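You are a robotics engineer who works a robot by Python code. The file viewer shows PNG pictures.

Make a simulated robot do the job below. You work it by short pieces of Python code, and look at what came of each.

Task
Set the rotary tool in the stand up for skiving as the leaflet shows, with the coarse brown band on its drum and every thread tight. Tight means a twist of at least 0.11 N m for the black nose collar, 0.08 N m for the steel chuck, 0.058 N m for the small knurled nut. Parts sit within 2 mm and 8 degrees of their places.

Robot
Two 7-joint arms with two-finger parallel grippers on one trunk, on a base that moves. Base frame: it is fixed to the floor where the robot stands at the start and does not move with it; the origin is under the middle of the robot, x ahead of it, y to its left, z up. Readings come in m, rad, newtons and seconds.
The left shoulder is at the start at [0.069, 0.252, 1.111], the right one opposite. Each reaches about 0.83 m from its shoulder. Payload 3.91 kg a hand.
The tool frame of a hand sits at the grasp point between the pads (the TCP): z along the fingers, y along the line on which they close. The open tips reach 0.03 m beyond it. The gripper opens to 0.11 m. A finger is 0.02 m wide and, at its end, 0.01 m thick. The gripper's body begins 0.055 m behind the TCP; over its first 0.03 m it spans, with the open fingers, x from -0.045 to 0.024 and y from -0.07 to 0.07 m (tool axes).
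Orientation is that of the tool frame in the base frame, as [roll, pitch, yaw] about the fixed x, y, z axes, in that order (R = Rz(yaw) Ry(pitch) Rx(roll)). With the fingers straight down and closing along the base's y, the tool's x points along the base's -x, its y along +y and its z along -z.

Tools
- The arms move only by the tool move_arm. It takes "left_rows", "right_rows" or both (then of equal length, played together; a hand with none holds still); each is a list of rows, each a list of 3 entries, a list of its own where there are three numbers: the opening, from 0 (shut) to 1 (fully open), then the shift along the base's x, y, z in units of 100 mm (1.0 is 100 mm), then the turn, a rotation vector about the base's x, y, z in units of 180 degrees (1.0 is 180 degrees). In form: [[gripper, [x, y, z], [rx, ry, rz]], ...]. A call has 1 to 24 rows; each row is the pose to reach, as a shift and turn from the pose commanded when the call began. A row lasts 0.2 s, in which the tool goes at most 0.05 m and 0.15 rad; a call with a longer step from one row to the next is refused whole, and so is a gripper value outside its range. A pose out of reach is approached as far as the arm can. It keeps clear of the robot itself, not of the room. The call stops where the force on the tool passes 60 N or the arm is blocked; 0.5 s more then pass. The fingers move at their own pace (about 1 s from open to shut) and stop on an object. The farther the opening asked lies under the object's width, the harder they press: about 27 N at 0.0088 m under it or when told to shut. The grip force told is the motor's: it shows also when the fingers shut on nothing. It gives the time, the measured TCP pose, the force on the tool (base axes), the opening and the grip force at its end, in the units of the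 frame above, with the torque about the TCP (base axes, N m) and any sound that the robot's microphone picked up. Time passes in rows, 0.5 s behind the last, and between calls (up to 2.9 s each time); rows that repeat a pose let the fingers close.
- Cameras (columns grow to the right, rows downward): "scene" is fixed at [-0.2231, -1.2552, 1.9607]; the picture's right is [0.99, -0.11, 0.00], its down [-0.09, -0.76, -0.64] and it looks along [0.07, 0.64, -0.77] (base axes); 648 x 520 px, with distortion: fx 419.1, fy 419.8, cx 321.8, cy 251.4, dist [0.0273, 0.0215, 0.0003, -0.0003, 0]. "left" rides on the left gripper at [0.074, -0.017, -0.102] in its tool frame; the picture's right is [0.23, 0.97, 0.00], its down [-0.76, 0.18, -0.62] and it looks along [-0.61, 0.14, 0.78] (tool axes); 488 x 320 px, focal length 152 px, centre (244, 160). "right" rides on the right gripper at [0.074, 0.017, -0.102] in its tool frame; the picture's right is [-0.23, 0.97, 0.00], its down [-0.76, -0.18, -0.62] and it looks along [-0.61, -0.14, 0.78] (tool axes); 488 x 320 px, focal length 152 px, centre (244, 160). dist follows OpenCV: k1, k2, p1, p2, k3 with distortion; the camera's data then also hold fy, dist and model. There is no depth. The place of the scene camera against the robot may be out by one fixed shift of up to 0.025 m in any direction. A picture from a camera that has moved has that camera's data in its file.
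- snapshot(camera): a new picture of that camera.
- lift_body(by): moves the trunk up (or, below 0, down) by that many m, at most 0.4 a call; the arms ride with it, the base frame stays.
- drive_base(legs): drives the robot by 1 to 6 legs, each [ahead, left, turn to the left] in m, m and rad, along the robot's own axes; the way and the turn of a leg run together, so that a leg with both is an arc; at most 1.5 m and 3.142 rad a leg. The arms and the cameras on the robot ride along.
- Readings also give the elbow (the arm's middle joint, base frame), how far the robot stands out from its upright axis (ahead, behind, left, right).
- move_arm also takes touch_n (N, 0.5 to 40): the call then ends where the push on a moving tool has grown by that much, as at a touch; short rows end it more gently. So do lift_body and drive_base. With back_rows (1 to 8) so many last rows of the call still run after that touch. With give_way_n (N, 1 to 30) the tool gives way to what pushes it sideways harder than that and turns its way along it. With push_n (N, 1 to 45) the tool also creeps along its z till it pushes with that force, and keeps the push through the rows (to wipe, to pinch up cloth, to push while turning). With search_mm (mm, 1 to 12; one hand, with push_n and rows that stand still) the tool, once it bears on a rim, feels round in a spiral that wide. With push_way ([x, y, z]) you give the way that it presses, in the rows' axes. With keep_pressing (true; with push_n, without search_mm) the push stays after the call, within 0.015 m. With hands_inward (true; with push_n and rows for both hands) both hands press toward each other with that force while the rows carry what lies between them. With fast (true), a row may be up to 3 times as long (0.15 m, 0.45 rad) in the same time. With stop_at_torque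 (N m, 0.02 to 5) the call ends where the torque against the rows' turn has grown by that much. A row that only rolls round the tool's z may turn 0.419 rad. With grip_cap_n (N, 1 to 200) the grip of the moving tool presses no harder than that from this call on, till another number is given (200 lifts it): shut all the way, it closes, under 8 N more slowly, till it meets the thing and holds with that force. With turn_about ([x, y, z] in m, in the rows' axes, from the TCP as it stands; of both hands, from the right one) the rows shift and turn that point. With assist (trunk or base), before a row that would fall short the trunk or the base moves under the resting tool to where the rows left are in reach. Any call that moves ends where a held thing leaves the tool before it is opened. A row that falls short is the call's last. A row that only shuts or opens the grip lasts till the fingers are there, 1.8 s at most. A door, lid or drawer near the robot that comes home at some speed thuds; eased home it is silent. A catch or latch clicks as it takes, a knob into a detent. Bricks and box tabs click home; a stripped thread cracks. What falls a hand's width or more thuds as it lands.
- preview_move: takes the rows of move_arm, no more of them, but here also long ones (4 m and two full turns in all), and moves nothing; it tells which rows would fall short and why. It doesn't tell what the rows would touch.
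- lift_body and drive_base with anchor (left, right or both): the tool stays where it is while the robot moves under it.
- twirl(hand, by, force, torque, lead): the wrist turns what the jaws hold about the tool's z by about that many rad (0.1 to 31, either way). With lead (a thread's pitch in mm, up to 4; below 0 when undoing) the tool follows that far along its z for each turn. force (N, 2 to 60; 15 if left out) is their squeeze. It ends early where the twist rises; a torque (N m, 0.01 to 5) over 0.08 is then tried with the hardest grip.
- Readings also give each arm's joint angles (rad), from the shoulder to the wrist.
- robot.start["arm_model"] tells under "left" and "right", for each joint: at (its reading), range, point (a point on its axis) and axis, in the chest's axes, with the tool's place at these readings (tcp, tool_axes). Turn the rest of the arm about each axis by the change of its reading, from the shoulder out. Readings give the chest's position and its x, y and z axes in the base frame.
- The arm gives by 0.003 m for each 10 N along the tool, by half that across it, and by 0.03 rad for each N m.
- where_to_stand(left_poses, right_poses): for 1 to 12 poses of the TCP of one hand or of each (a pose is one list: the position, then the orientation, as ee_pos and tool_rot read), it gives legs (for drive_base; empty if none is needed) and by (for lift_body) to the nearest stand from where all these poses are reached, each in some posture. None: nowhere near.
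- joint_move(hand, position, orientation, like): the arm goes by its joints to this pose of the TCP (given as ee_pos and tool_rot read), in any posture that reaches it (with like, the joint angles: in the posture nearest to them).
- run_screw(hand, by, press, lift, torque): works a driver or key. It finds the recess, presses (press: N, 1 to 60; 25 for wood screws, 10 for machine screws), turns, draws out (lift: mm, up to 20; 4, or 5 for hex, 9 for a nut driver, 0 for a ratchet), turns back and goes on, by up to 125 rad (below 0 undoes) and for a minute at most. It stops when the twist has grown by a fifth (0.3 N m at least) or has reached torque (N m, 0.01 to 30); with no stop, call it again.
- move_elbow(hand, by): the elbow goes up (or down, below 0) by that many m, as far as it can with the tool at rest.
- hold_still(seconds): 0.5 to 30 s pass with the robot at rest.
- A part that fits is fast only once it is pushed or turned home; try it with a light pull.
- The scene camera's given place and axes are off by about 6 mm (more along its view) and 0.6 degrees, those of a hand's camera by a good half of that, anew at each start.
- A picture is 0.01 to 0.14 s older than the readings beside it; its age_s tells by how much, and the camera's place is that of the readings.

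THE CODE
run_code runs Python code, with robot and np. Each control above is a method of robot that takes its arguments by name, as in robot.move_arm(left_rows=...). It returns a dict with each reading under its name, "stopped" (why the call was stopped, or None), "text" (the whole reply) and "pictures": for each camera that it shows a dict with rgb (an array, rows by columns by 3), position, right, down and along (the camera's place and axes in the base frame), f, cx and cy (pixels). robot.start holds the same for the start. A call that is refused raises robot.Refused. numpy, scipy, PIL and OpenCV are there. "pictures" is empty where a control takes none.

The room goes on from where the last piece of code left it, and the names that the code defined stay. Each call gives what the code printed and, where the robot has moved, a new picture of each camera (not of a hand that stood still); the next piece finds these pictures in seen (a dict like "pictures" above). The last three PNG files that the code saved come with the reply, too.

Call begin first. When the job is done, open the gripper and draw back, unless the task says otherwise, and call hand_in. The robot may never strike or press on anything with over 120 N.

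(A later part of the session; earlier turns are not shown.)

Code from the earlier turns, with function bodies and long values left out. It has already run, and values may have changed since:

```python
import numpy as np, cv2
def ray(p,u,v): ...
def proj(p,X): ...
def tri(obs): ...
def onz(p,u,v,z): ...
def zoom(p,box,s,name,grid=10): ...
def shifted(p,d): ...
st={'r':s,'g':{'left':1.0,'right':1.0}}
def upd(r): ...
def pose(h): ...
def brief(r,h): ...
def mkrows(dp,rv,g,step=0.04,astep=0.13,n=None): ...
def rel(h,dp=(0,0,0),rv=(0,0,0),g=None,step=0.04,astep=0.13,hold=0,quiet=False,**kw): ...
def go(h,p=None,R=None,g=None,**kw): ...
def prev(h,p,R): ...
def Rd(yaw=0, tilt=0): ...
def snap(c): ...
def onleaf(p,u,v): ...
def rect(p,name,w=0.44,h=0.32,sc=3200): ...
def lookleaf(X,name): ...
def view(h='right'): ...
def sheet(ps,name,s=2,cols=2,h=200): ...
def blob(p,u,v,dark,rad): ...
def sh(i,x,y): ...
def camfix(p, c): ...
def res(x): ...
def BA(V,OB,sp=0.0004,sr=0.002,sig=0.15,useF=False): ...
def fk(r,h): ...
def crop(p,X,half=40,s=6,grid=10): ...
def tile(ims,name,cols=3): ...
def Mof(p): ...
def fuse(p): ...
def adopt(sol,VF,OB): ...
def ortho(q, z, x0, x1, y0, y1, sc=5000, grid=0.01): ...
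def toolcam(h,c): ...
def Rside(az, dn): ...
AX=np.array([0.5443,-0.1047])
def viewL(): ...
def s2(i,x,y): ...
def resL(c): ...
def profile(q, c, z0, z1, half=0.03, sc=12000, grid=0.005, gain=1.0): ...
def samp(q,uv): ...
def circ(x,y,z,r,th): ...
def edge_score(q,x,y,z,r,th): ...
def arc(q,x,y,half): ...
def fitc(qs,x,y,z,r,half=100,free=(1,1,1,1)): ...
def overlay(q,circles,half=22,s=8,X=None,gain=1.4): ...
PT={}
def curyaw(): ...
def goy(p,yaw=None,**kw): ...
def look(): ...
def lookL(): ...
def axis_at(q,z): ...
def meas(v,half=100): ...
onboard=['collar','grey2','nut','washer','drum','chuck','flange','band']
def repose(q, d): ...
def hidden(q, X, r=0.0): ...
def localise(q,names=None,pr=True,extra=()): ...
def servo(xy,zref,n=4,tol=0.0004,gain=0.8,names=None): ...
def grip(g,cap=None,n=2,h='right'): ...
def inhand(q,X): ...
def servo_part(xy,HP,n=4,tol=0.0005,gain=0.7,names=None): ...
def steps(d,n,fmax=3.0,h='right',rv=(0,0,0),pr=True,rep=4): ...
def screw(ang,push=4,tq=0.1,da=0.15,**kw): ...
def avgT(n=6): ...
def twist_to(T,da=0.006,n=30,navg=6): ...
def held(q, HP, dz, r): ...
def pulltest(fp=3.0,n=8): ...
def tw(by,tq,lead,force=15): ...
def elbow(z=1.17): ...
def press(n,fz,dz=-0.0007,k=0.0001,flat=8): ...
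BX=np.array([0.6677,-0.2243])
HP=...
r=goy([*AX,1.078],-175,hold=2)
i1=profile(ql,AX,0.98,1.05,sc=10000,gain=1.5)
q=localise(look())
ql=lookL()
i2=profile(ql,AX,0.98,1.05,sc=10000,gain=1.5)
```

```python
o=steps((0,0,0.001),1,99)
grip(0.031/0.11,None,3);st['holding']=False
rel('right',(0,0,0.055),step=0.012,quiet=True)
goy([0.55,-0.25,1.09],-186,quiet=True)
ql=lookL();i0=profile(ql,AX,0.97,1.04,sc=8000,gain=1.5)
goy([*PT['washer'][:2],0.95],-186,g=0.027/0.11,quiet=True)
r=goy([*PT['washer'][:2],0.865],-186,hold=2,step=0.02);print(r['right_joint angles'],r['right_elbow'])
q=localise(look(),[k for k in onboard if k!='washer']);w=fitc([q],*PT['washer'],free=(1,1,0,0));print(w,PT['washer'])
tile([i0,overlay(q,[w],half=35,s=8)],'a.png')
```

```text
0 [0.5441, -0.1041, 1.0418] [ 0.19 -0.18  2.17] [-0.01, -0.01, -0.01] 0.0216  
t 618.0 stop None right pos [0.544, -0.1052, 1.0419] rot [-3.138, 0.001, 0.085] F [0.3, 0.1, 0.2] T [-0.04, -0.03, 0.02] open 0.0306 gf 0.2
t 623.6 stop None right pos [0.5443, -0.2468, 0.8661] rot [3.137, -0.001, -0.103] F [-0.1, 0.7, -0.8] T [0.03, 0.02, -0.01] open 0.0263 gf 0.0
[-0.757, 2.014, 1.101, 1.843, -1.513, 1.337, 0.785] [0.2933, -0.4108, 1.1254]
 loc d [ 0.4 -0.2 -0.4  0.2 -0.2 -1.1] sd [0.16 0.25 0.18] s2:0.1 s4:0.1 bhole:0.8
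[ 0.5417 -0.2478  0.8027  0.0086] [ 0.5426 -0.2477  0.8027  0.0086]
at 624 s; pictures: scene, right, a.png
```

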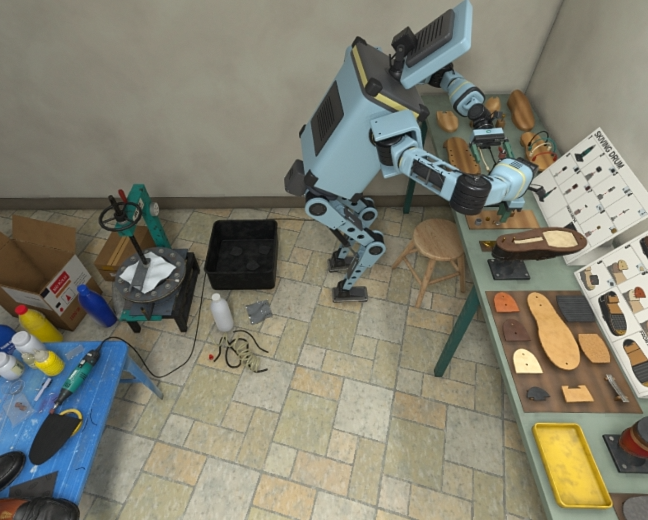

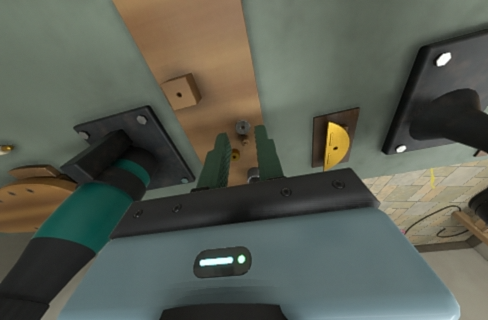

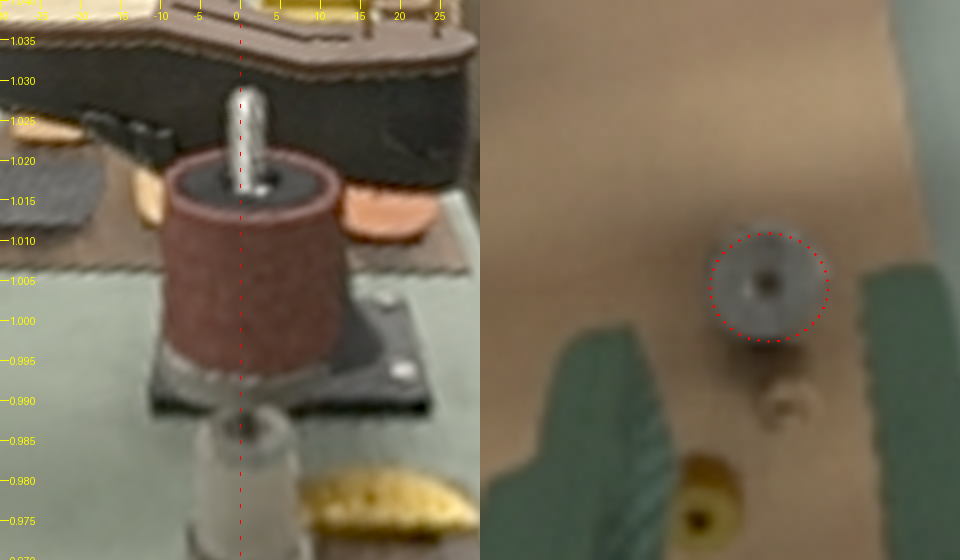

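```python
def wash(q):
    uv=proj(q,[0.5424,-0.2478,0.8022]);b=blob(q,*uv,1,3);return onz(q,*b,0.8022)
print(wash(q))
WX=np.array([0.5424,-0.2478])
nm=[k for k in onboard if k!='washer']
q=servo(WX,0.802,n=2,tol=0.0007,names=nm)
r=rel('right',(0,0,0.841-q['tcp'][2]),step=0.004,hold=2,touch_n=2.5)
q=servo(WX,0.802,n=3,tol=0.0005,names=nm);print(wash(q))
o=steps((0,0,-0.0005),16,1.5)
q=localise(look(),nm);print(q['tcp'],wash(q),inhand(q,wash(q)))
tile([overlay(q,[np.r_[wash(q),0.0088]],half=30,s=10)],'a.png')
```

```text
[ 0.5424 -0.2479  0.8022]
 loc d [ 0.4 -0.2 -0.4  0.2 -0.2 -1.1] sd [0.15 0.25 0.18] s2:0.1 s4:0.1 bhole:0.8
tcp [ 0.5448 -0.2481  0.8643] err mm [-2.38  0.53]
 loc d [ 0.4  0.6 -0.3  0.2 -0.6 -0.1] sd [0.15 0.23 0.18] s2:0.1 s6:2.6 s4:0.1 bhole:0.3
tcp [ 0.543  -0.2484  0.8645] err mm [-0.73  0.73]
 loc d [ 0.4 -0.  -0.3  0.4 -0.3 -0.8] sd [0.15 0.25 0.18] s2:0.1 s4:0.1 bhole:0.7
tcp [ 0.5419 -0.2479  0.8644] err mm [0.48 0.22]
t 626.8 stop None right pos [0.5414, -0.2469, 0.8434] rot [3.139, -0.001, -0.103] F [-0.1, -0.4, -0.7] T [0.01, 0.01, 0.02] open 0.0263 gf 0.1
 loc d [ 0.5  0.5 -0.6  0.2 -0.6  0.5] sd [0.12 0.21 0.16] s2:0.2 s6:1.9 s4:0.1 bhole:0.4
tcp [ 0.5426 -0.2472  0.8418] err mm [-0.28 -0.46]
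 loc d [ 0.5  0.5 -0.6  0.2 -0.6  0.7] sd [0.12 0.21 0.16] s2:0.2 s6:1.9 s4:0.0 bhole:0.3
tcp [ 0.5427 -0.2473  0.842 ] err mm [-0.35 -0.42]
 loc d [ 1.   0.3 -0.5  0.3 -0.2 -0.8] sd [0.13 0.25 0.16] s2:0.2 s6:2.1 s4:0.1 bhole:1.0
tcp [ 0.5422 -0.2477  0.8417] err mm [0.18 0.06]
[ 0.5425 -0.2478  0.8022]
0 [0.5416, -0.2472, 0.842] [-0.12 -0.03 -0.18] [-0.01, 0.01, 0.01] 0.0263  
1 [0.5419, -0.2456, 0.8424] [ 0.14 -0.08  0.28] [-0.02, -0.01, -0.01] 0.0263  
2 [0.5414, -0.247, 0.8406] [ 0.2   0.17 -0.39] [0.01, -0.01, -0.02] 0.0263  
3 [0.5414, -0.247, 0.8407] [-0.2  -0.02  0.13] [0.04, -0.02, 0.04] 0.0263  
4 [0.5413, -0.2469, 0.8402] [-0.01 -0.01  0.2 ] [-0.03, 0.0, 0.01] 0.0263  
5 [0.5401, -0.2465, 0.84] [-0.04 -0.19 -0.18] [-0.02, -0.03, 0.02] 0.0263  
6 [0.5417, -0.2473, 0.8379] [-0.08 -0.58  0.13] [0.0, -0.01, -0.03] 0.0263  
7 [0.5417, -0.2473, 0.838] [-0.1   0.05  0.08] [0.03, 0.0, 0.03] 0.0263  
8 [0.5417, -0.2473, 0.838] [-0.01 -0.23 -0.06] [0.04, 0.02, -0.03] 0.0263  
9 [0.5415, -0.2469, 0.8368] [-0.34 -0.08 -0.02] [0.0, 0.01, 0.02] 0.0263  
10 [0.5406, -0.2459, 0.8364] [-0.06  0.4   0.16] [0.01, 0.0, 0.01] 0.0263  
11 [0.5406, -0.2459, 0.8365] [0.38 0.06 0.  ] [0.03, 0.01, -0.01] 0.0263  
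12 [0.5406, -0.2459, 0.8359] [-0.04 -0.17  1.3 ] [0.04, -0.01, 0.01] 0.0263  
13 [0.5406, -0.2459, 0.8359] [ 0.22 -0.65  1.43] [0.03, 0.03, 0.03] 0.0263  
 loc d [ 0.  -0.1 -0.2 -0.1 -0.2  1.4] sd [0.16 0.2  0.19] s2:0.2 s6:1.6 bhole:0.1
[ 0.5417 -0.248   0.8352] [ 0.5432 -0.248   0.8022] [ 0.0014 -0.0002  0.033 ]
at 641 s; pictures: scene, right, a.png
```

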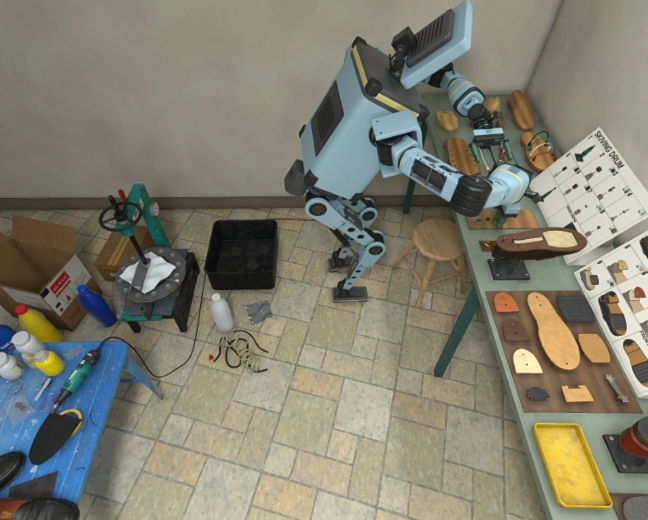

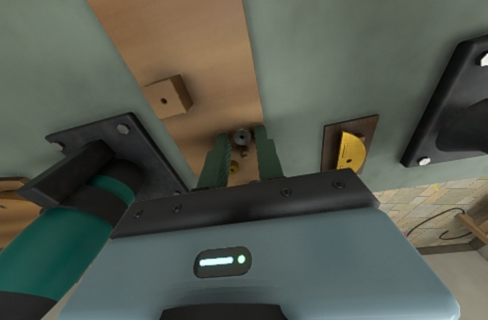

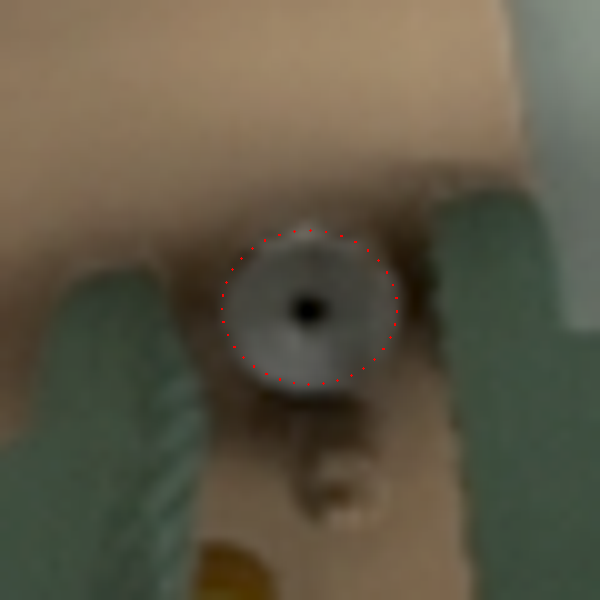

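```python
r=grip(0.0,12,4)
q=look();i1=overlay(q,[np.r_[wash(q),0.0088]],half=25,s=10);HP=inhand(q,wash(q));print(HP)
o=steps((0,0,0.002),3,6)
r=rel('right',(0,0,0.03),step=0.006,hold=1)
q=look();i2=overlay(q,[held(q,HP,0,0.0088)],half=25,s=10)
tile([i1,i2],'a.png')
```

```text
t 642.4 stop None right pos [0.5407, -0.2461, 0.8359] rot [3.141, -0.002, -0.107] F [-0.4, 0.0, 2.7] T [-0.02, 0.04, 0.03] open 0.0166 gf 11.5
[-0.0013  0.0003  0.0337]
0 [0.5407, -0.2462, 0.8368] [0.21 0.16 0.04] [-0.03, -0.01, -0.02] 0.0166  
1 [0.5396, -0.2468, 0.8388] [ 0.3  -0.16  0.13] [0.0, -0.02, 0.03] 0.0166  
2 [0.5399, -0.2469, 0.841] [-0.17 -0.06 -0.13] [0.01, 0.02, 0.02] 0.0166  
t 646.4 stop None right pos [0.5408, -0.2469, 0.8718] rot [-3.141, -0.003, -0.105] F [0.9, 0.3, 0.2] T [0.01, -0.01, -0.01] open 0.0166 gf 10.8
at 646 s; pictures: scene, right, a.png
```

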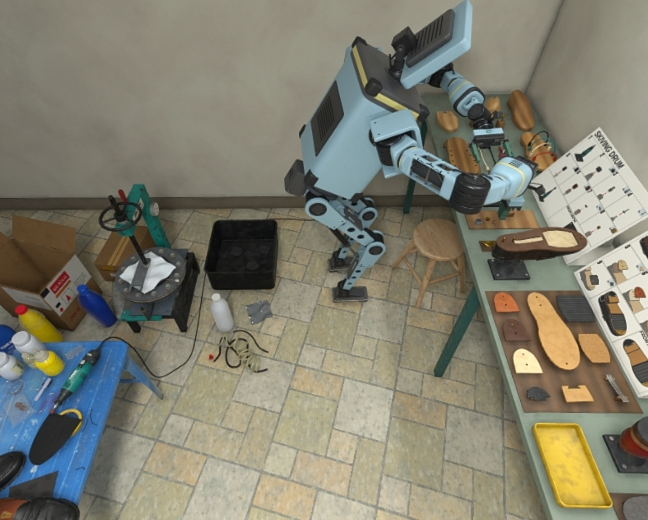

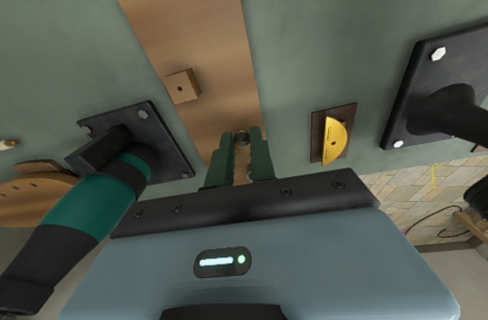

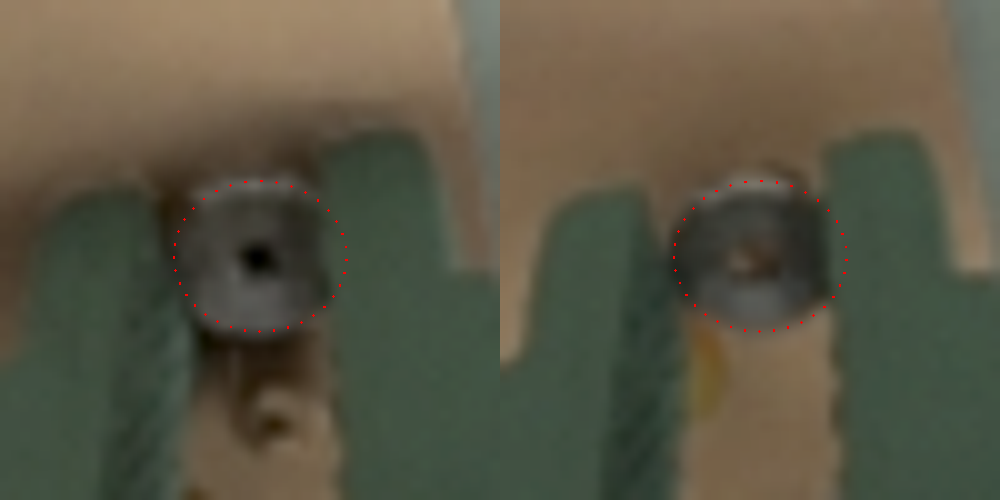

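```python
onboard.remove('washer');st['holding']=True
goy([0.545,-0.24,1.09],-230,quiet=True,step=0.025)
r=goy([*AX,1.085],-265,step=0.02,hold=1);print(r['right_joint angles'],r['right_elbow'])
r=goy([*AX,1.072],step=0.008,hold=2)
q=servo_part(AX,HP,n=2,tol=0.0006)
ql=lookL();i1=profile(ql,AX,1.005,1.055,half=0.025,sc=14000,gain=1.5)
tile([i1,overlay(q,[held(q,HP,0,0.0088),np.r_[AX,1.029,0.002]],half=25,s=14)],'a.png')
```

```text
t 650.6 stop None right pos [0.5447, -0.1047, 1.0862] rot [-3.139, 0.0, -1.48] F [-0.1, 0.8, 0.4] T [-0.01, 0.02, 0.0] open 0.0166 gf 10.5
[-0.372, 2.381, 1.23, 1.752, -1.084, 1.628, 2.403] [0.3392, -0.3311, 1.2454]
t 651.5 stop None right pos [0.5448, -0.1027, 1.0727] rot [-3.141, 0.001, -1.487] F [-0.6, 0.6, 0.1] T [0.01, -0.02, -0.01] open 0.0166 gf 10.5
 loc d [ 0.1 -0.3 -0.1 -0.4 -0.1  0. ] sd [0.36 0.36 0.54] s1:0.0 s2:0.0 s5:0.1 s6:0.1
tcp [ 0.5449 -0.1045  1.0723] tilt [ 0. -0.] err mm [-0.29 -1.49]
 loc d [ 0.1  0.5  0.   0.8 -0.1 -0.4] sd [0.37 0.36 0.54] s1:0.1 s2:0.1 s5:0.1 s6:0.0
tcp [ 0.5448 -0.1059  1.0721] tilt [0.001 0.002] err mm [-0.12 -0.16]
at 652 s; pictures: scene, right, a.png
```

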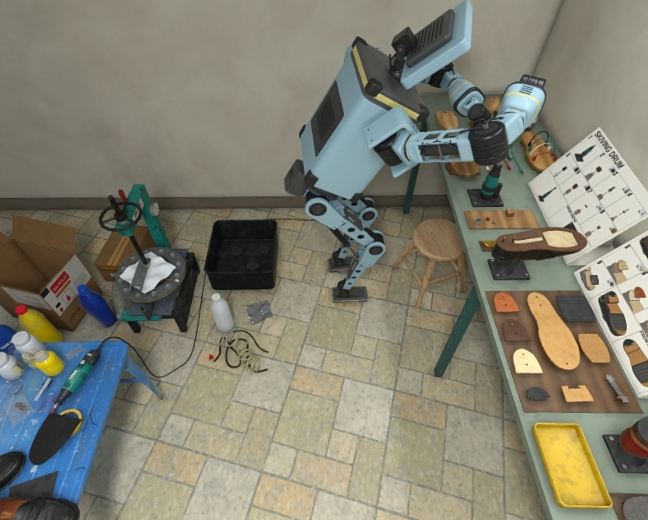

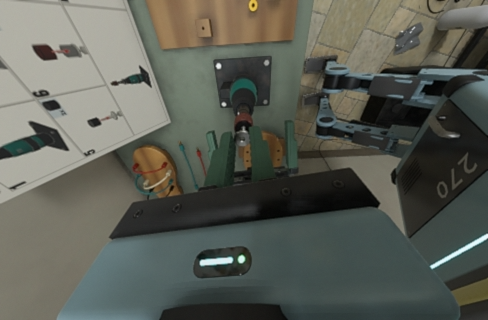

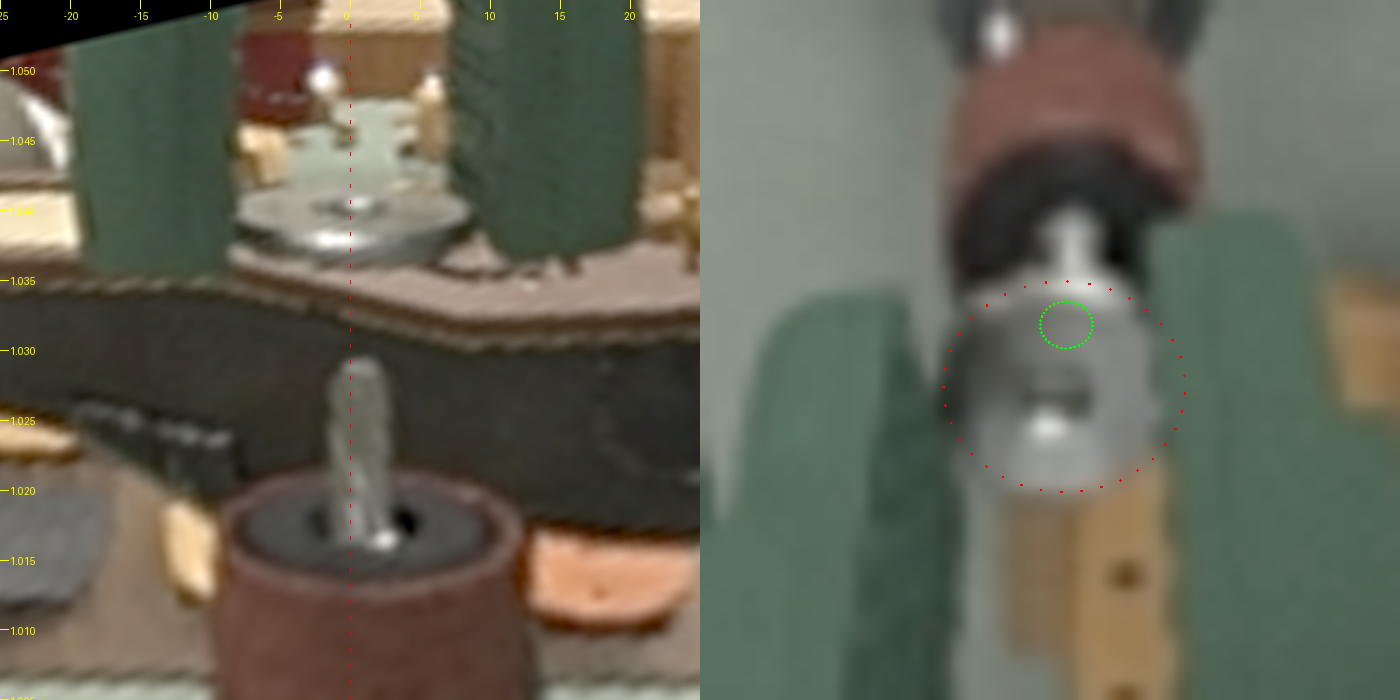

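```python
X=q['tcp']+q['R'].apply([-0.001,0,0.0322])
w=fitc([q],*X,0.0087,half=45,free=(1,1,0,0));print(inhand(q,w[:3]))
w2=fitc([q],*X,0.0025,half=180,free=(1,1,0,1));print(inhand(q,w2[:3]),w2[3])
ims=[overlay(q,[np.r_[X,0.0087],np.r_[X,0.0025]],half=18,s=18,gain=1.0)]
HP=np.array([-0.001,-0.0001,0.0335])
rel('right',(0,0,-0.006),hold=2,step=0.002,quiet=True)
q=servo_part(AX,HP,n=4,tol=0.00045)
ql=lookL();ims.append(profile(ql,AX,1.005,1.05,half=0.0225,sc=14400,gain=1.5))
tile(ims,'a.png')
```

```text
[-0.0005  0.0003  0.0322]
[-0.0006  0.0006  0.0322] 0.0021989046900631262
 loc d [-0.4  0.4  0.   0.7  0.6 -0.3] sd [0.36 0.36 0.53] s1:0.1 s2:0.0 s5:0.1 s6:0.1
tcp [ 0.545  -0.1064  1.0654] tilt [-0.001  0.001] err mm [-0.72  0.66]
 loc d [-0.2  0.2  0.1  0.4  0.4  0. ] sd [0.36 0.36 0.53] s1:0.0 s2:0.0 s5:0.1 s6:0.1
tcp [ 0.5441 -0.1058  1.0642] tilt [0.001 0.001] err mm [0.16 0.01]
at 654 s; pictures: scene, right, a.png
```

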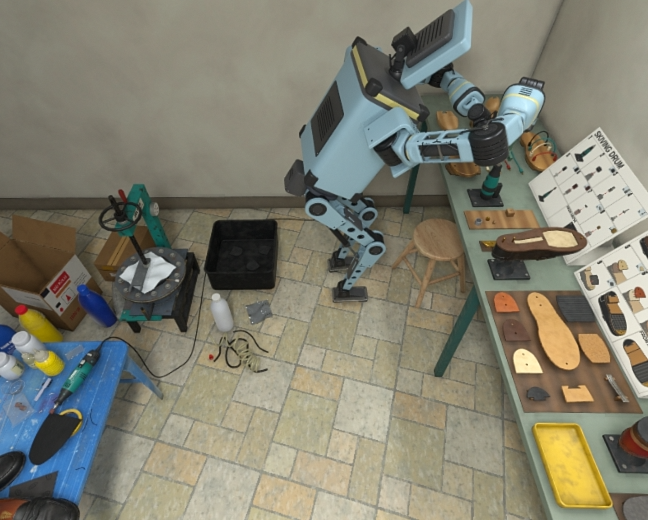

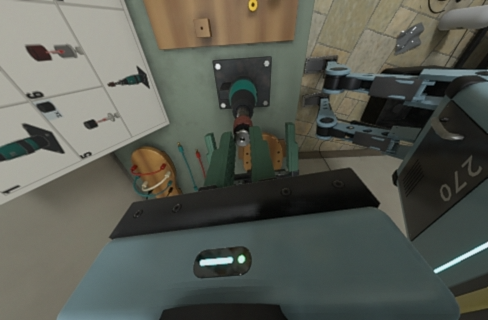

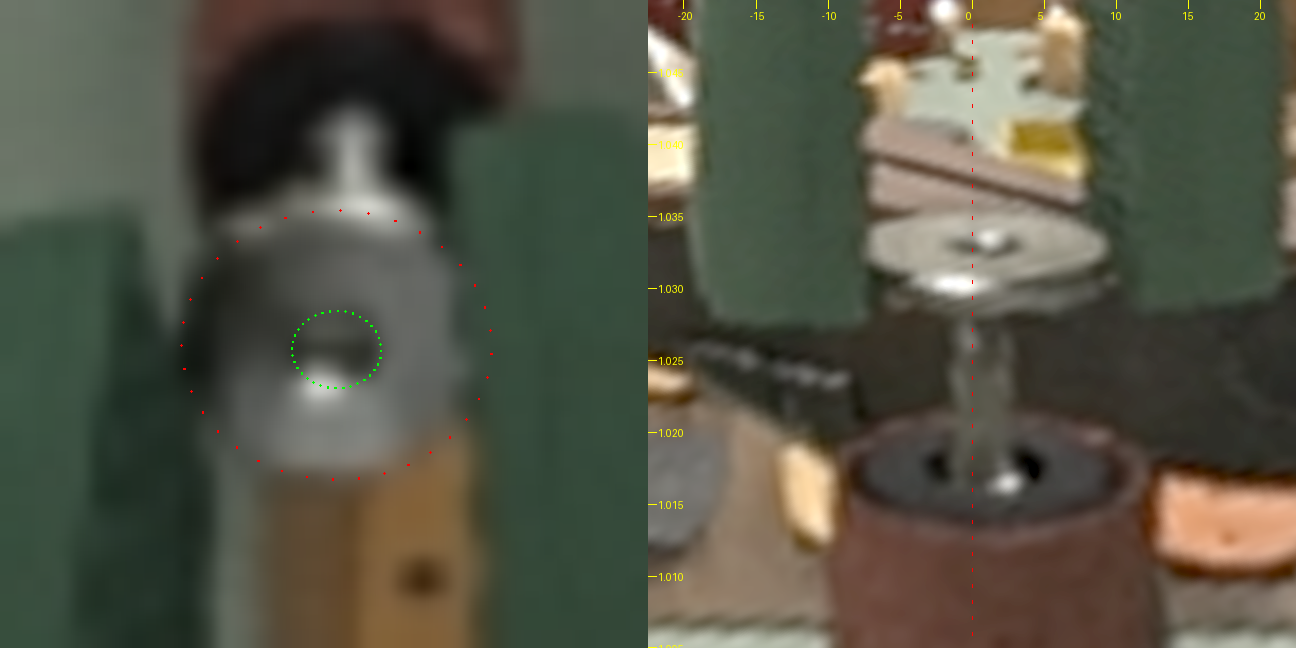

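```python
rel('right',(0,0.0002,0),hold=1,quiet=True)
f=press(12,1.3,dz=-0.0005,k=0.0002,flat=2.5)
q=localise(look());print(q['tcp'],q['tcp']+q['R'].apply(HP))
ql=lookL();tile([overlay(q,[held(q,HP,0.0013,0.0087)],half=18,s=18,gain=1.0),profile(ql,AX,1.005,1.05,half=0.0225,sc=14400,gain=1.5)],'a.png')
```

```text
0 [0.545, -0.1055, 1.0643] [-0.02  0.36 -0.09] [0.0, 0.04, 0.02] 0.0166  
0 [0.5446, -0.1053, 1.0632] [ 0.14  0.11 -0.05] [-0.02, 0.03, 0.0] 0.0166  
0 [0.5446, -0.1054, 1.0632] [-0.3  -0.41  0.01] [-0.01, -0.03, -0.04] 0.0166  
0 [0.5446, -0.1054, 1.0632] [ 0.03 -0.02 -0.05] [0.0, -0.01, -0.05] 0.0166  
0 [0.543, -0.1052, 1.0625] [-0.16  0.12 -0.47] [0.02, 0.02, 0.02] 0.0166  
0 [0.543, -0.1053, 1.0626] [ 0.07 -0.28  0.09] [0.02, -0.01, 0.01] 0.0166  
0 [0.5443, -0.1052, 1.0611] [0.08 0.09 0.66] [0.03, -0.01, 0.02] 0.0166  
0 [0.545, -0.1048, 1.0612] [ 0.09  0.12 -0.2 ] [-0.01, -0.01, 0.02] 0.0166  
0 [0.5451, -0.1048, 1.0612] [-0.13  0.01  0.05] [-0.04, 0.02, 0.01] 0.0166  
0 [0.5451, -0.106, 1.0607] [-0.09  0.01 -0.09] [-0.03, 0.04, -0.02] 0.0166  
0 [0.5451, -0.1061, 1.0607] [-0.12 -0.2  -0.23] [0.02, -0.03, -0.01] 0.0166  
0 [0.5441, -0.1048, 1.0591] [-0.06  0.09 -0.15] [-0.02, 0.01, 0.02] 0.0166  
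 loc d [-0.2  0.1 -0.1  0.2  0.4 -0.1] sd [0.35 0.35 0.53] s1:0.1 s2:0.1 s5:0.0 s6:0.1
[ 0.5443 -0.1059  1.0589] [ 0.5443 -0.1048  1.0254]
at 665 s; pictures: scene, right, a.png
```

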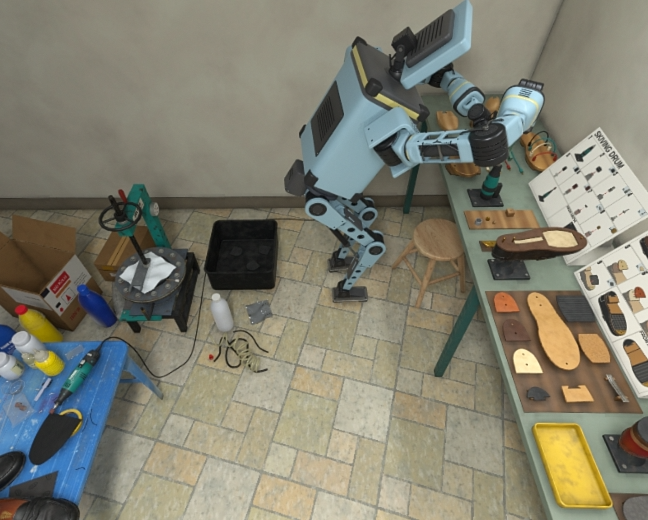

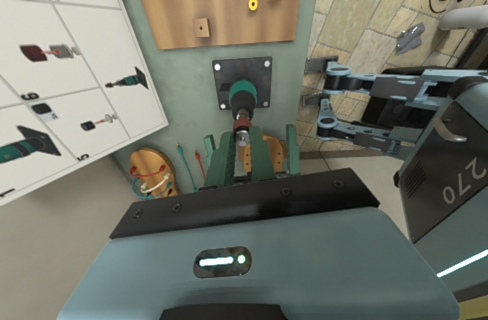

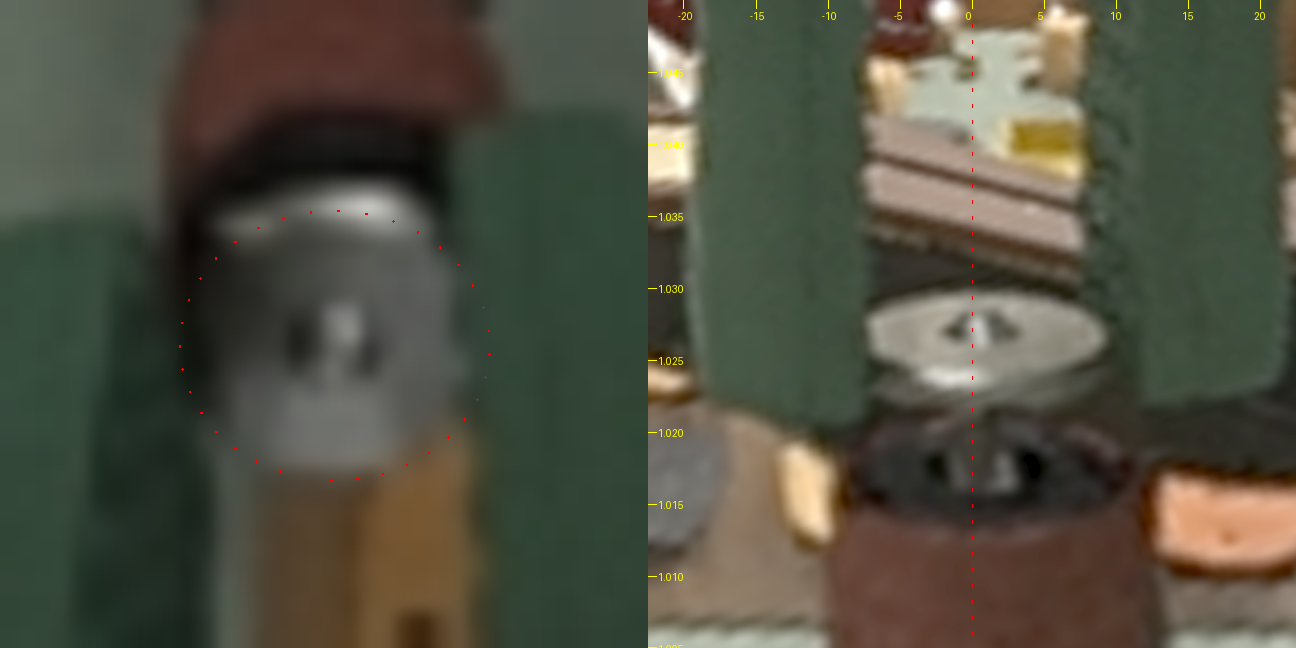

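```python
f=press(16,1.3,dz=-0.0006,k=0.0002,flat=2.5)
q=localise(look());print(q['tcp'],q['tcp']+q['R'].apply(HP))
ql=lookL();i1=profile(ql,AX,1.0,1.045,half=0.0225,sc=14400,gain=1.5)
i1.save('a.png')
```

```text
0 [0.5438, -0.1047, 1.0591] [ 0.61  0.44 -0.09] [-0.02, -0.02, -0.02] 0.0166  
0 [0.5438, -0.1046, 1.059] [ 0.4   0.27 -0.09] [0.01, -0.01, 0.0] 0.0166  
0 [0.5448, -0.1053, 1.0584] [0.08 0.04 0.07] [-0.03, -0.01, 0.01] 0.0166  
0 [0.5448, -0.1053, 1.0584] [0.26 0.29 0.26] [-0.01, -0.01, 0.02] 0.0166  
0 [0.5438, -0.1051, 1.0569] [ 0.03 -0.19  0.03] [0.05, -0.02, -0.02] 0.0166  
0 [0.5438, -0.1051, 1.0569] [-0.04  0.19 -0.16] [0.0, -0.01, 0.02] 0.0166  
0 [0.5434, -0.1048, 1.0558] [ 0.35  0.01 -0.19] [-0.03, -0.02, -0.03] 0.0166  
0 [0.5439, -0.1053, 1.0531] [ 0.23 -0.38 -0.72] [0.01, -0.01, -0.06] 0.0166  
0 [0.5442, -0.105, 1.0536] [-0.02  0.1  -0.33] [-0.03, 0.05, 0.0] 0.0166  
0 [0.5442, -0.105, 1.0537] [0.18 0.09 0.37] [0.01, 0.0, 0.01] 0.0166  
0 [0.5445, -0.1053, 1.0527] [-0.11  0.11  0.34] [0.01, 0.01, 0.01] 0.0166  
0 [0.5442, -0.1052, 1.0525] [ 2.7  -0.17  2.16] [0.03, -0.1, 0.0] 0.0166  
 loc d [-0.7  0.3  0.   0.4  1.1 -0.1] sd [0.35 0.35 0.53] s1:0.1 s2:0.1 s5:0.1 s6:0.2
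[ 0.5437 -0.1055  1.0523] [ 0.5436 -0.1044  1.0188]
at 676 s; pictures: scene, right, a.png
```

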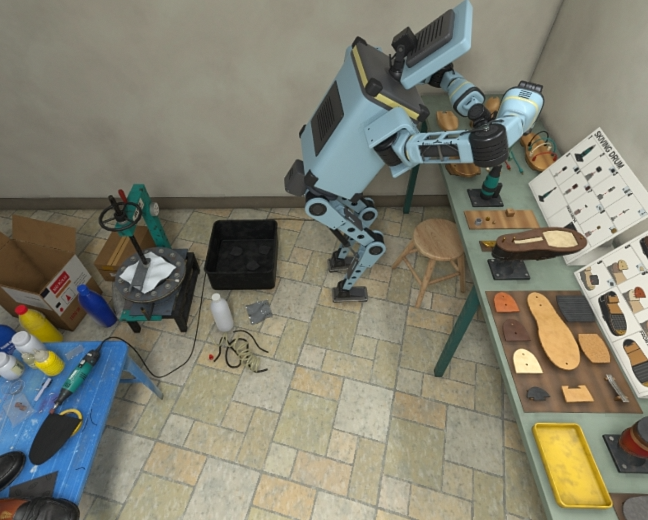

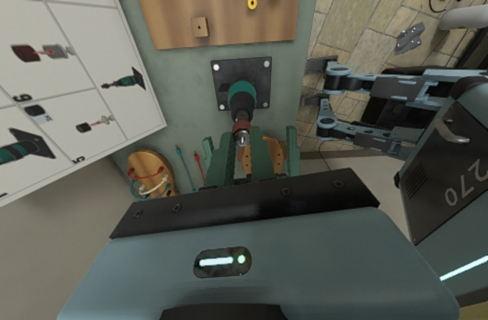

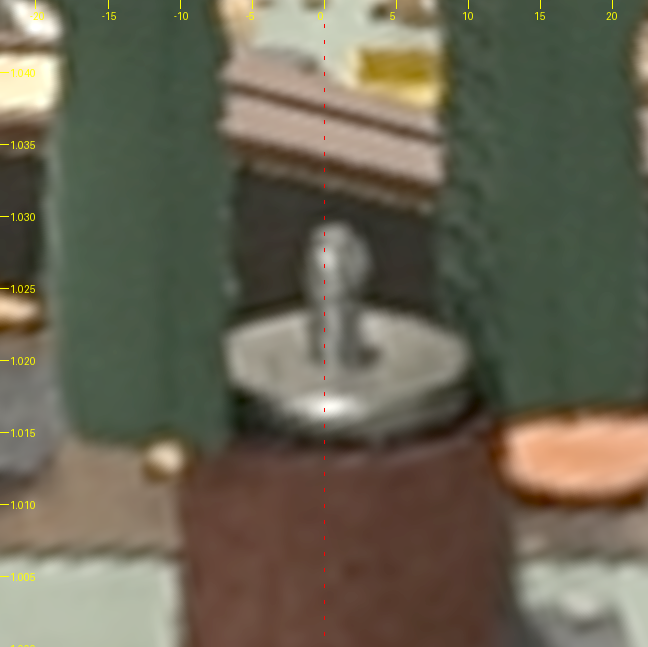

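```python
o=steps((0.0004,0,0.0008),1,99)
grip(0.024/0.11,None,3);st['holding']=False
rel('right',(0,0,0.04),step=0.01,quiet=True)
goy([0.52,-0.23,1.09],-265,quiet=True)
ql=lookL();i0=profile(ql,AX,0.97,1.04,sc=8000,gain=1.5)
NX=PT['nut'][:2].copy()
goy([*NX,0.95],-265,quiet=True)
r=goy([*NX,0.865],-265,hold=2,step=0.02);print(r['right_joint angles'],r['right_elbow'])
q=localise(look(),['grey2']);w=fitc([q],*PT['nut'],free=(1,1,0,0));print(w,PT['nut'])
i1=overlay(q,[w],half=35,s=8)
if np.linalg.norm(w[:2]-NX)<0.0012:
    q=servo(NX,0.805,n=2,tol=0.0007)
    r=rel('right',(0,0,0.8385-q['tcp'][2]),step=0.004,hold=2,touch_n=2.5)
    q=servo(NX,0.805,n=6,tol=0.00035)
tile([i0.resize((480,560)).crop((0,0,560,560)),i1,overlay(q,[PT['nut']],half=35,s=8)],'a.png')
```

```text
0 [0.5443, -0.1052, 1.0525] [ 0.67  0.12 -0.01] [-0.05, -0.03, 0.03] 0.0166  
t 678.1 stop None right pos [0.5443, -0.1052, 1.0525] rot [3.137, 0.002, -1.486] F [1.1, 0.2, 0.7] T [0.03, -0.01, -0.01] open 0.024 gf 0.0
t 683.4 stop None right pos [0.5138, -0.2242, 0.8656] rot [3.136, -0.001, -1.486] F [0.1, 0.3, 0.4] T [-0.03, 0.0, -0.01] open 0.024 gf 0.1
[-0.627, 2.007, 0.953, 1.99, -1.508, 1.29, 2.279] [0.2878, -0.4116, 1.1422]
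 loc d [-0.5 -0.8 -0.2 -0.2  0.1  0.2] sd [0.23 0.3  0.55] grey2:0.1
[ 0.511  -0.225   0.8099  0.007 ] [ 0.5106 -0.2251  0.8099  0.007 ]
 loc d [-0.7 -0.7 -0.5 -0.2  0.2  0.2] sd [0.18 0.27 0.49] grey2:0.1 nut:0.2
tcp [ 0.5126 -0.2266  0.8642] err mm [-1.67  1.73]
 loc d [ 0.1 -0.1 -0.4  0.  -0.1  0.2] sd [0.19 0.27 0.5 ] grey2:0.2 nut:0.2
tcp [ 0.5117 -0.2259  0.865 ] err mm [-0.81  0.98]
 loc d [ 0.4 -0.1 -0.4 -0.  -0.1  0.1] sd [0.17 0.26 0.49] grey2:0.1 nut:0.1
tcp [ 0.5109 -0.2246  0.8637] err mm [-0.05 -0.31]
t 686.9 stop None right pos [0.5111, -0.2225, 0.8403] rot [3.138, -0.002, -1.485] F [0.1, -0.4, -0.1] T [0.0, -0.02, 0.01] open 0.024 gf 0.2
 loc d [-0.3 -0.6 -0.7 -0.   0.   0.2] sd [0.15 0.26 0.45] grey2:0.1 nut:0.2
tcp [ 0.5109 -0.2237  0.8392] err mm [-0.08 -1.26]
 loc d [ 0.  -0.1 -0.3  0.  -0.1  0.2] sd [0.15 0.26 0.44] grey2:0.1 nut:0.1
tcp [ 0.5106 -0.2256  0.8392] err mm [0.14 0.66]
 loc d [ 0.2 -0.1 -0.3  0.1 -0.2  0.3] sd [0.15 0.26 0.44] grey2:0.1 nut:0.1
tcp [ 0.5107 -0.2256  0.8392] err mm [0.12 0.69]
 loc d [ 1.  -0.6 -0.1 -0.  -0.3  0.2] sd [0.2  0.34 0.49] grey2:1.6 nut:0.2
tcp [ 0.511  -0.2257  0.8396] err mm [-0.16  0.75]
 loc d [ 0.8 -0.9 -0.6  0.  -0.3  0.5] sd [0.15 0.26 0.44] grey2:0.3 nut:0.1
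tcp [ 0.5113 -0.224   0.8383] err mm [-0.51 -0.93]
 loc d [ 0.7 -0.9 -0.6  0.  -0.4  0.5] sd [0.15 0.26 0.44] grey2:0.3 nut:0.1
tcp [ 0.5113 -0.224   0.8383] err mm [-0.52 -0.96]
 loc d [ 0.1 -0.2 -0.2  0.1 -0.1  0.3] sd [0.14 0.26 0.44] grey2:0.1 nut:0.1
tcp [ 0.5101 -0.2249  0.8386] err mm [ 0.63 -0.04]
at 691 s; pictures: scene, right, a.png
```

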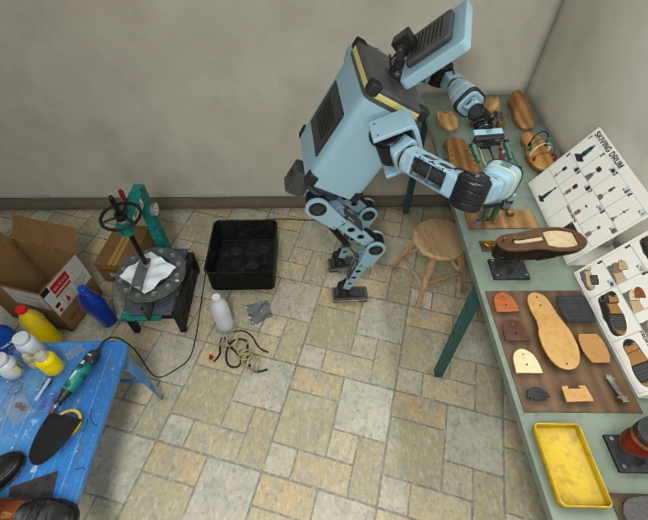

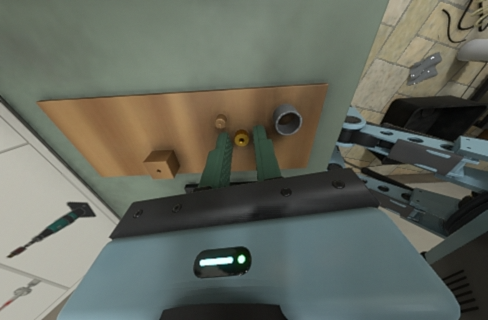

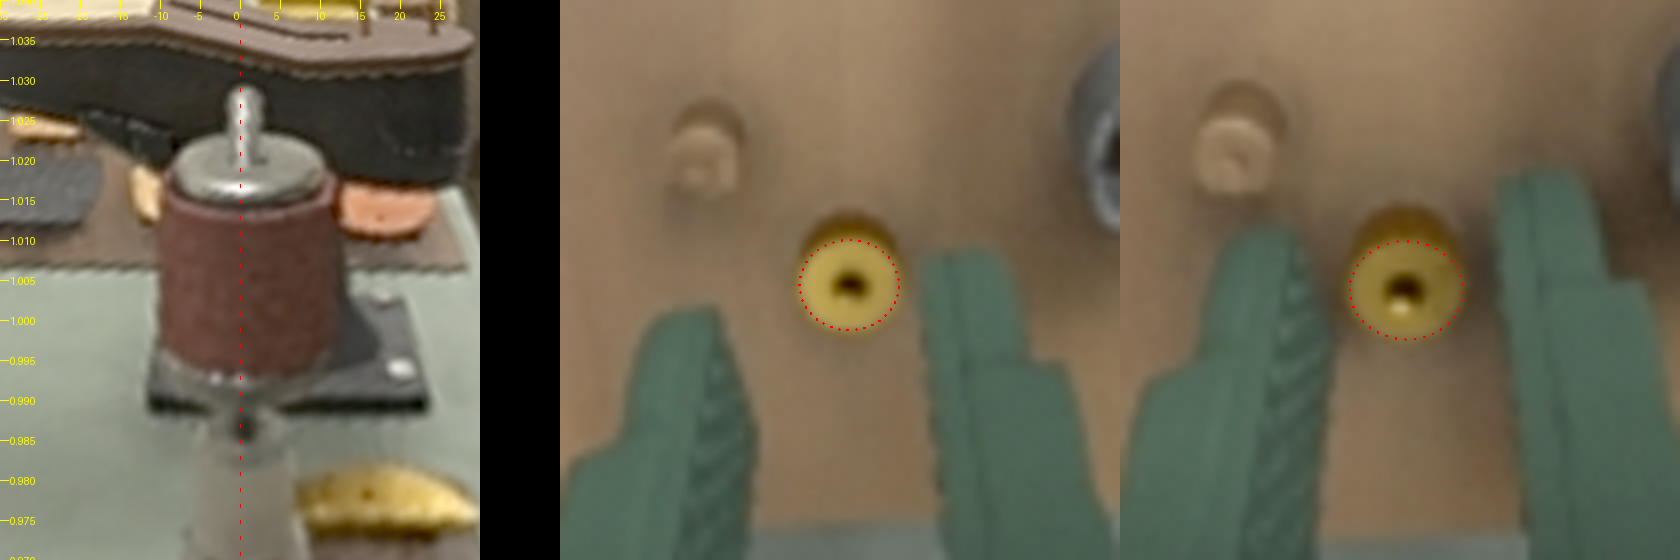

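```python
r=grip(0.0,18,3)
q=localise(look(),['grey2']);w=fitc([q],*PT['nut'],half=50,free=(1,1,0,0));HT=inhand(q,w[:3]);print('top in hand',HT)
b=blob(q,*proj(q,w[:3]),1,3);print(inhand(q,onz(q,*b,0.8099)))
i1=overlay(q,[w],half=18,s=18,gain=1.0)
onboard.remove('nut');st['holding']=True
r=rel('right',(0,0,0.04),step=0.008,hold=1)
HP=np.array([0,0,0.0386])
goy([0.52,-0.225,1.095],-265,quiet=True,step=0.03)
r=goy([*AX,1.09],-265,step=0.02,hold=1);print(r['right_joint angles'],r['right_elbow'])
r=goy([*AX,1.074],step=0.006,hold=2)
q=servo_part(AX,HP,n=2,tol=0.0006)
ql=lookL();tile([i1,overlay(q,[held(q,HP,0.0099,0.007),held(q,HP,0.0,0.007)],half=18,s=18,gain=1.0),profile(ql,AX,1.01,1.055,half=0.0225,sc=14400,gain=1.5)],'a.png')
```

```text
t 692.6 stop None right pos [0.5097, -0.2241, 0.8391] rot [3.138, -0.004, -1.488] F [-0.7, -0.3, -0.3] T [-0.01, 0.0, 0.0] open 0.0142 gf 14.9
 loc d [ 0.1 -0.3 -0.2 -0.  -0.1  0.1] sd [0.21 0.31 0.53] grey2:0.0
top in hand [0.     0.0001 0.0287]
[0.0006 0.0002 0.0287]
t 694.2 stop None right pos [0.5105, -0.2234, 0.8786] rot [3.138, -0.004, -1.486] F [1.4, -0.5, -0.3] T [0.01, -0.02, 0.01] open 0.0142 gf 15.5
t 698.2 stop None right pos [0.5429, -0.1048, 1.0887] rot [-3.136, -0.005, -1.487] F [1.5, 0.3, 0.0] T [0.02, 0.03, 0.0] open 0.0142 gf 15.3
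[-0.372, 2.374, 1.237, 1.765, -1.091, 1.634, 2.416] [0.3381, -0.3359, 1.2446]
t 699.3 stop None right pos [0.5439, -0.1047, 1.0734] rot [3.14, -0.001, -1.478] F [0.1, -0.1, 0.4] T [-0.01, -0.02, -0.01] open 0.0142 gf 15.4
 loc d [-0.3  0.2  0.1  0.4  0.6 -0. ] sd [0.37 0.36 0.54] s1:0.1 s2:0.0 s5:0.1 s6:0.1
tcp [ 0.5435 -0.1055  1.0735] tilt [-0.003  0.001] err mm [0.97 0.77]
 loc d [-0.5  0.5  0.1  0.9  0.9 -0.4] sd [0.37 0.36 0.54] s1:0.1 s2:0.1 s5:0.1 s6:0.1
tcp [ 0.5452 -0.1049  1.0737] tilt [-0.003  0.001] err mm [-0.8   0.19]
 loc d [-0.6  0.5  0.   0.8  1.  -0.3] sd [0.37 0.36 0.54] s1:0.1 s2:0.1 s5:0.1 s6:0.1
tcp [ 0.5451 -0.1049  1.0736] tilt [-0.003  0.001] err mm [-0.68  0.14]
at 701 s; pictures: scene, right, a.png
```

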